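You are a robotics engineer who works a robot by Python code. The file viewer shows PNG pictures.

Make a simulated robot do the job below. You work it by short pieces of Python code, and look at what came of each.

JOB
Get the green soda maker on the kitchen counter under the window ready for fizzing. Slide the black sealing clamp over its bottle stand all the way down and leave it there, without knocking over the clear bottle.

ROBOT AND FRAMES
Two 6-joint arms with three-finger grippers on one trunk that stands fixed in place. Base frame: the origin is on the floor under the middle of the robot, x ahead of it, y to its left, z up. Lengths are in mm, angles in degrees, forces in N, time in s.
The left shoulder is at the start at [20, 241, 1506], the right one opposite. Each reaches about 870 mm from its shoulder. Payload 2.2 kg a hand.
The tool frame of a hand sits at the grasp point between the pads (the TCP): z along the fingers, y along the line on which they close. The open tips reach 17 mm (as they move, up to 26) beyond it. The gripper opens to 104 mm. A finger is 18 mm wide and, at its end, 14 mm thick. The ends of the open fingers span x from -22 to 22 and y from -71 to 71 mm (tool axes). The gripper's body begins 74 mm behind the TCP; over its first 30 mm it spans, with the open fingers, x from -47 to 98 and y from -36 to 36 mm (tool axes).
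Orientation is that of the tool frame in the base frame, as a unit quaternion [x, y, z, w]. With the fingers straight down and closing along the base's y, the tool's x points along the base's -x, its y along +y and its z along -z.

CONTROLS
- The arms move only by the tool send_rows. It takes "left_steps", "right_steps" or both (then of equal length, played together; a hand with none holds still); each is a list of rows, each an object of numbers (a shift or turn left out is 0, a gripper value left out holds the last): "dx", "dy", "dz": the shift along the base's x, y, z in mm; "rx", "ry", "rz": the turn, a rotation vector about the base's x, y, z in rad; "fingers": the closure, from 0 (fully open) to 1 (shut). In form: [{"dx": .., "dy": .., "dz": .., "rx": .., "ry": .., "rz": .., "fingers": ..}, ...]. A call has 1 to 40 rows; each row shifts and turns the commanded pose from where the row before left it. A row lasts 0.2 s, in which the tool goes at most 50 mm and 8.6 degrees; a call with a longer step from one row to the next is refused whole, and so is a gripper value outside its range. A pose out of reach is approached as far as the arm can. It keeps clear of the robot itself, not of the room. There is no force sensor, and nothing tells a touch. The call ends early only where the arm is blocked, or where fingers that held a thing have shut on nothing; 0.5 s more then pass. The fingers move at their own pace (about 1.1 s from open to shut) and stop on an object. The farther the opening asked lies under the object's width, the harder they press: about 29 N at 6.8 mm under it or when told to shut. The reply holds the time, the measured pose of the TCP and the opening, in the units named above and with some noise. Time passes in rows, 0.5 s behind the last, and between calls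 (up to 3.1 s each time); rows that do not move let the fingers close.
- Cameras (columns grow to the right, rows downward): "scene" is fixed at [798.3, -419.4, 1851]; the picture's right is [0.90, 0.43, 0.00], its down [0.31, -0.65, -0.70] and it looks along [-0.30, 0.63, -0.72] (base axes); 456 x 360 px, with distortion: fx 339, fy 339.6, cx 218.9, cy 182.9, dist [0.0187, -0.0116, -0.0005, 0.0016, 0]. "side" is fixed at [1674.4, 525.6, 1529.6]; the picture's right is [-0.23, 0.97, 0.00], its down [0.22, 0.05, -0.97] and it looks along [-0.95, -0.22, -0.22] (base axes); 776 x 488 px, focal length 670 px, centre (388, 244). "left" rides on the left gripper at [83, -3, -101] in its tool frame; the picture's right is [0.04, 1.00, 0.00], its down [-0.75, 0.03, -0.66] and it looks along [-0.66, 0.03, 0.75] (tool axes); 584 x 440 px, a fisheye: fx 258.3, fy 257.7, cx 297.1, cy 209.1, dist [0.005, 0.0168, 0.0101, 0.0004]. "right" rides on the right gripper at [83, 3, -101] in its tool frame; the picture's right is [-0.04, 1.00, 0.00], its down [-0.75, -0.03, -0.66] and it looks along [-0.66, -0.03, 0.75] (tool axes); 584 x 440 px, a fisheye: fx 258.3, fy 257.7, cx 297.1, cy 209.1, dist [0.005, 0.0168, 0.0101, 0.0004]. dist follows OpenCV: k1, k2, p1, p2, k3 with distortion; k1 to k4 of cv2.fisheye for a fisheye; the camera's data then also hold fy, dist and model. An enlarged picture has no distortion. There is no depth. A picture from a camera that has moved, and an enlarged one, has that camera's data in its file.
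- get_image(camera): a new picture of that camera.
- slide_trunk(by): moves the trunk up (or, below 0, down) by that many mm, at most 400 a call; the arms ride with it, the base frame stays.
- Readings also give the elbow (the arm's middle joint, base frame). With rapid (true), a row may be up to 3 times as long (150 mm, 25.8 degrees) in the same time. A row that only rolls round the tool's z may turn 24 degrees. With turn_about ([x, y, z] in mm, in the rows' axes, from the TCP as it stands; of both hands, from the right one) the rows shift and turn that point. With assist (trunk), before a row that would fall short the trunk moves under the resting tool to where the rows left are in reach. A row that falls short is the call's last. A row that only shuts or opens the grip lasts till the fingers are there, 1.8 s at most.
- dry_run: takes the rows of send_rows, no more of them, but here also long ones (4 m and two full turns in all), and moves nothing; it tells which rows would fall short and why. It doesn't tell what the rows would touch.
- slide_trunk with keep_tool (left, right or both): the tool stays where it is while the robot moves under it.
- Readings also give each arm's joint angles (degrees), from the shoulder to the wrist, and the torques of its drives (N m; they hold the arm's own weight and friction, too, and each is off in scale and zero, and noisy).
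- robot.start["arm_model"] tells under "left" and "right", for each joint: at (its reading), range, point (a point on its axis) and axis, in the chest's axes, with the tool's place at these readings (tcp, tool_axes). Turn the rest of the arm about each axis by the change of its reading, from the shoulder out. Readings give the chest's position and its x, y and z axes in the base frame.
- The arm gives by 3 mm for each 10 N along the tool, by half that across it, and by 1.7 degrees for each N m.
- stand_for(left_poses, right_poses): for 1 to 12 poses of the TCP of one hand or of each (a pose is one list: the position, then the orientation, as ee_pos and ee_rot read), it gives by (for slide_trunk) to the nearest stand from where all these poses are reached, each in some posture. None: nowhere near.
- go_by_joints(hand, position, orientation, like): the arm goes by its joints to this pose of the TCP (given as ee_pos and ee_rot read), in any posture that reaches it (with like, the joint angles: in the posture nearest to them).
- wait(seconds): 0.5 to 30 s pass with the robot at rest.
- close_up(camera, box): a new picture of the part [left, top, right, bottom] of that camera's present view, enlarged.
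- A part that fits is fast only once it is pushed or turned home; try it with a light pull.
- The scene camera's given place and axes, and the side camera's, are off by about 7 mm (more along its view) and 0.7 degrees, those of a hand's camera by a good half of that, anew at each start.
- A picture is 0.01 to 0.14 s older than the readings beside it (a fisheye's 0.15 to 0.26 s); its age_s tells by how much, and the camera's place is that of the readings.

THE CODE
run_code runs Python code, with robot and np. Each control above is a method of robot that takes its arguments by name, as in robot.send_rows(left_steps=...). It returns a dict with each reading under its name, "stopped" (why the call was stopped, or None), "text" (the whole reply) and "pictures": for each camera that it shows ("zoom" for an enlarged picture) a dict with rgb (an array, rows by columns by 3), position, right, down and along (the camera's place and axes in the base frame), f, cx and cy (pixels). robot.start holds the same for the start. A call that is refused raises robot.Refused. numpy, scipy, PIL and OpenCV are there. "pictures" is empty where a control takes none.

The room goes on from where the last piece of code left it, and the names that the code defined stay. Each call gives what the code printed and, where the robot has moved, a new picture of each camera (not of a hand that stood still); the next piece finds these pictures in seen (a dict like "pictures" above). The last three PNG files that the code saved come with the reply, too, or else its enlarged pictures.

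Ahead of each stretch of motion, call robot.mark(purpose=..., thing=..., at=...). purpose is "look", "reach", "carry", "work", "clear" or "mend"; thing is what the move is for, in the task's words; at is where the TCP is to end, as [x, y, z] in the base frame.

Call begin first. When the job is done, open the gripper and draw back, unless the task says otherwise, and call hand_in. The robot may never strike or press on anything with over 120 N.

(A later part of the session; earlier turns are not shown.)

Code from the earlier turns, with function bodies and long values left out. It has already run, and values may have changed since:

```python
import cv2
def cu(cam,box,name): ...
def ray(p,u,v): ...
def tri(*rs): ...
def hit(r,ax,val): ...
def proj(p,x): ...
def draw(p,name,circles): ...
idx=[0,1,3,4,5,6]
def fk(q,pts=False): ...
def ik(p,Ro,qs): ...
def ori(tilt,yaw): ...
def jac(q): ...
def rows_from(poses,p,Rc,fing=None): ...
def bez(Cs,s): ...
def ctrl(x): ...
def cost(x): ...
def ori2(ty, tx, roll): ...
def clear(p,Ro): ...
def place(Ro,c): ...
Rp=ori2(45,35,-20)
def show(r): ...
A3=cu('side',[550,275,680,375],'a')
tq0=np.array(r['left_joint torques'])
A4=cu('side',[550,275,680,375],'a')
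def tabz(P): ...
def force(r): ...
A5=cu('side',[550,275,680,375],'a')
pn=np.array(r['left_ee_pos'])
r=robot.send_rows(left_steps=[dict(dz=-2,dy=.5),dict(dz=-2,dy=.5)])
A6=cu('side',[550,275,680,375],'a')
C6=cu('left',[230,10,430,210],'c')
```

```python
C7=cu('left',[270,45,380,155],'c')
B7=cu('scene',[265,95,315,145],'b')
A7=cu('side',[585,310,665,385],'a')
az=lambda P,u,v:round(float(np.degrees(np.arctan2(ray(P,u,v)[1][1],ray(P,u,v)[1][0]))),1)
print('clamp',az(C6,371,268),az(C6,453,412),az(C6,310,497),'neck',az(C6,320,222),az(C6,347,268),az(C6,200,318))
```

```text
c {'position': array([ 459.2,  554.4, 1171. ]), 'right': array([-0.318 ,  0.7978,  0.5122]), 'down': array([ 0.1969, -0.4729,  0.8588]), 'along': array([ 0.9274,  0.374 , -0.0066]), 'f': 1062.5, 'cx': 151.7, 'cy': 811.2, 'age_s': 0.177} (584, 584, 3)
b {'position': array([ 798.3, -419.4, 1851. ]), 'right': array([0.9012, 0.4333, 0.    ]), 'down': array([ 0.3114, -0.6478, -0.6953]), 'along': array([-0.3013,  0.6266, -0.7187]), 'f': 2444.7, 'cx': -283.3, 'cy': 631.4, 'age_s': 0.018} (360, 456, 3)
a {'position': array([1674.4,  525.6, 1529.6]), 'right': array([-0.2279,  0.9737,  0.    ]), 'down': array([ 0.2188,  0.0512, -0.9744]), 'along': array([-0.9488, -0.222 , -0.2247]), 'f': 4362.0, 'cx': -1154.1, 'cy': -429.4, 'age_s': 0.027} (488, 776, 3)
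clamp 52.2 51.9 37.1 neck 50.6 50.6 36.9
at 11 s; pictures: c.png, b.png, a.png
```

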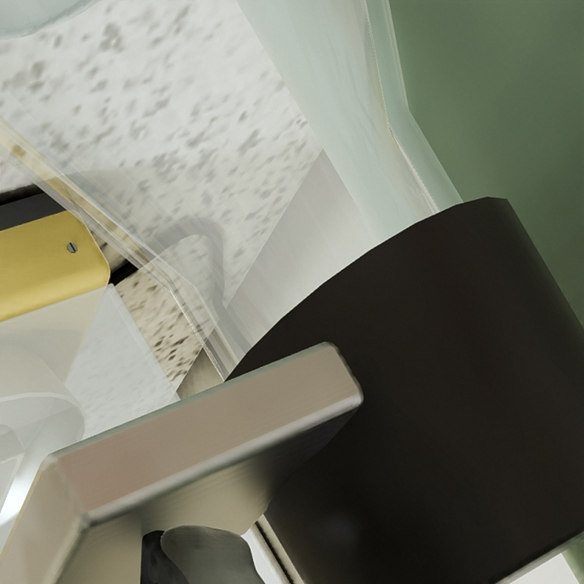

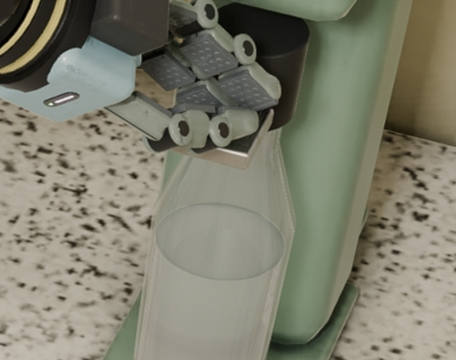

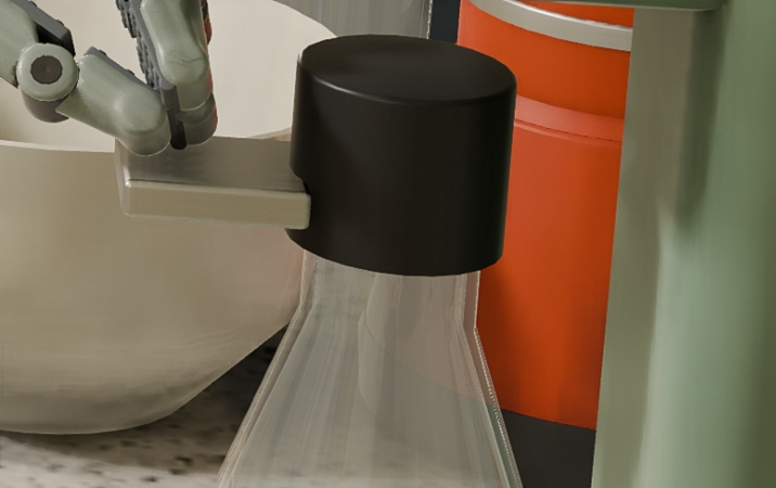

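```python
pn=np.array(r['left_ee_pos'])
rows=[dict(dz=7),dict(dz=8,dy=-2),dict(dx=-8,dy=-12,dz=9),dict(dx=-16,dy=-19,dz=12),dict(dx=-20,dy=-19,dz=13),dict(dx=-20,dy=-16,dz=12,fingers=0),dict(dx=-16,dy=-11,dz=9),dict(dx=-9,dy=-6,dz=5)]
tot=np.array([sum(w.get(k,0) for w in rows) for k in('dx','dy','dz')]);pend=pn+tot-[0,0,8]
q,e=ik(pend,Rp.as_matrix(),np.array(r['left_joint angles']));print(q.round(),e)
t=robot.dry_run(left_steps=rows)['text'];print(t)
assert 'every row' in t and e<1
robot.mark(purpose='clear',thing='black sealing clamp',at=pend.round(1).tolist())
r=robot.send_rows(left_steps=rows);show(r)
A8=cu('side',[550,275,680,375],'a');print(tabz(A8))
B8=cu('scene',[255,45,345,170],'b')
```

```text
[-32. 133.   0. 120.  39. -58.  89.] 4.759731703499264e-13
every row is in reach
None
left_ee_pos: [489.0, 518.4, 1235.3]
left_ee_rot: [-0.041, 0.887, 0.312, 0.337]
left_grip_width: 104.1
left_joint angles: [-31.4, 132.7, 0.0, 120.4, 39.1, -57.9, 89.2]
left_joint torques: [13.68, 12.08, 0.84, -2.88, -0.92, -0.64, -0.15]
left_elbow: [168.3, 492.9, 1585.4]
left joints allow a turn about the tool's z of: [260.0, -80.0]
a {'position': array([1674.4,  525.6, 1529.6]), 'right': array([-0.2279,  0.9737,  0.    ]), 'down': array([ 0.2188,  0.0512, -0.9744]), 'along': array([-0.9488, -0.222 , -0.2247]), 'f': 3271.5, 'cx': -719.8, 'cy': -151.3, 'age_s': 0.028} (488, 776, 3)
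(0.97, array([ 598.5,  646.9, 1135.7]))
b {'position': array([ 798.3, -419.4, 1851. ]), 'right': array([0.9012, 0.4333, 0.    ]), 'down': array([ 0.3114, -0.6478, -0.6953]), 'along': array([-0.3013,  0.6266, -0.7187]), 'f': 981.1, 'cx': -5.8, 'cy': 396.7, 'age_s': 0.019} (360, 456, 3)
at 13 s; pictures: scene, left, side, a.png, b.png
```

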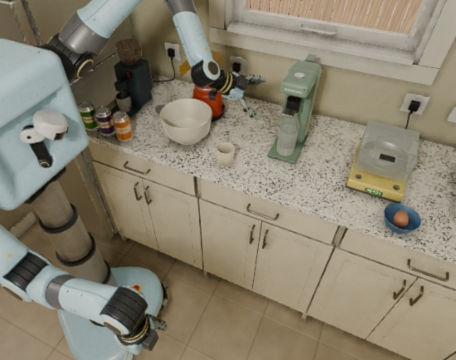

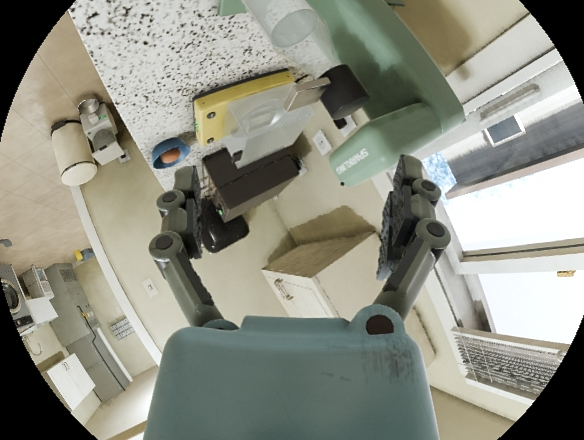

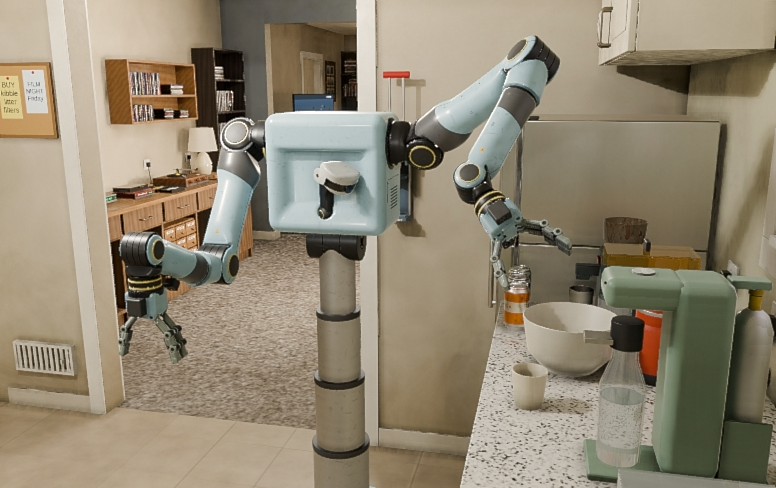

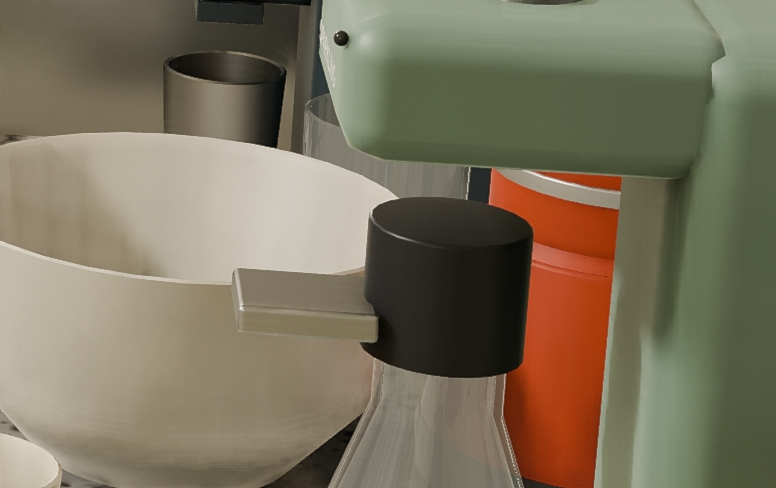

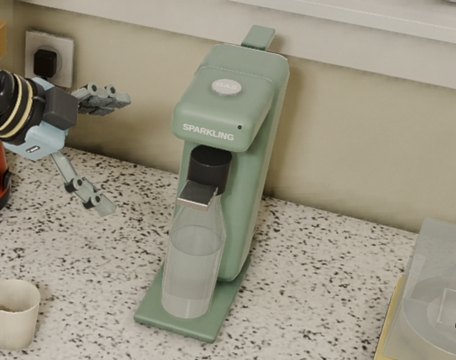

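```python
robot.wait(seconds=2)
A9=cu('side',[550,275,680,375],'a');print(tabz(A9))
```

```text
a {'position': array([1674.4,  525.6, 1529.6]), 'right': array([-0.2279,  0.9737,  0.    ]), 'down': array([ 0.2188,  0.0512, -0.9744]), 'along': array([-0.9488, -0.222 , -0.2247]), 'f': 3271.5, 'cx': -719.8, 'cy': -151.3, 'age_s': 0.028} (488, 776, 3)
(0.98, array([ 598.5,  646.9, 1135.7]))
at 15 s; pictures: scene, side, a.png
```

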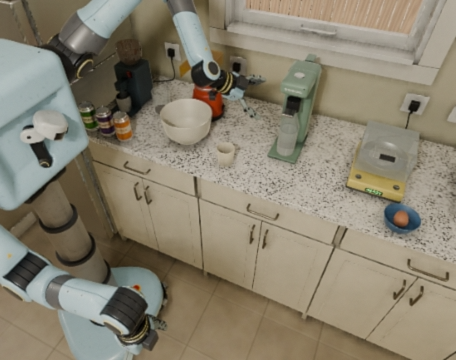

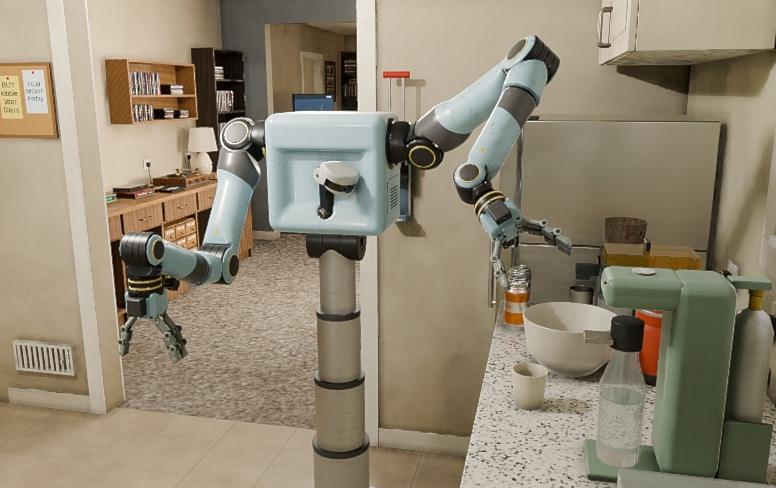

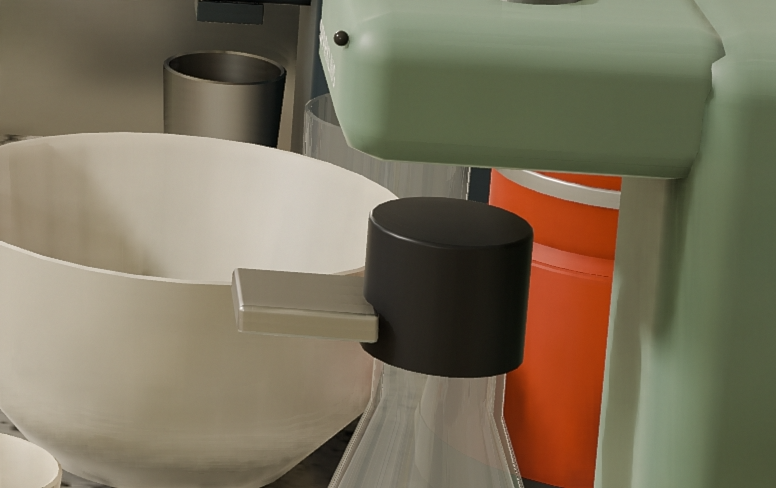

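Request:
hand_in()

```text
Handed in.
```

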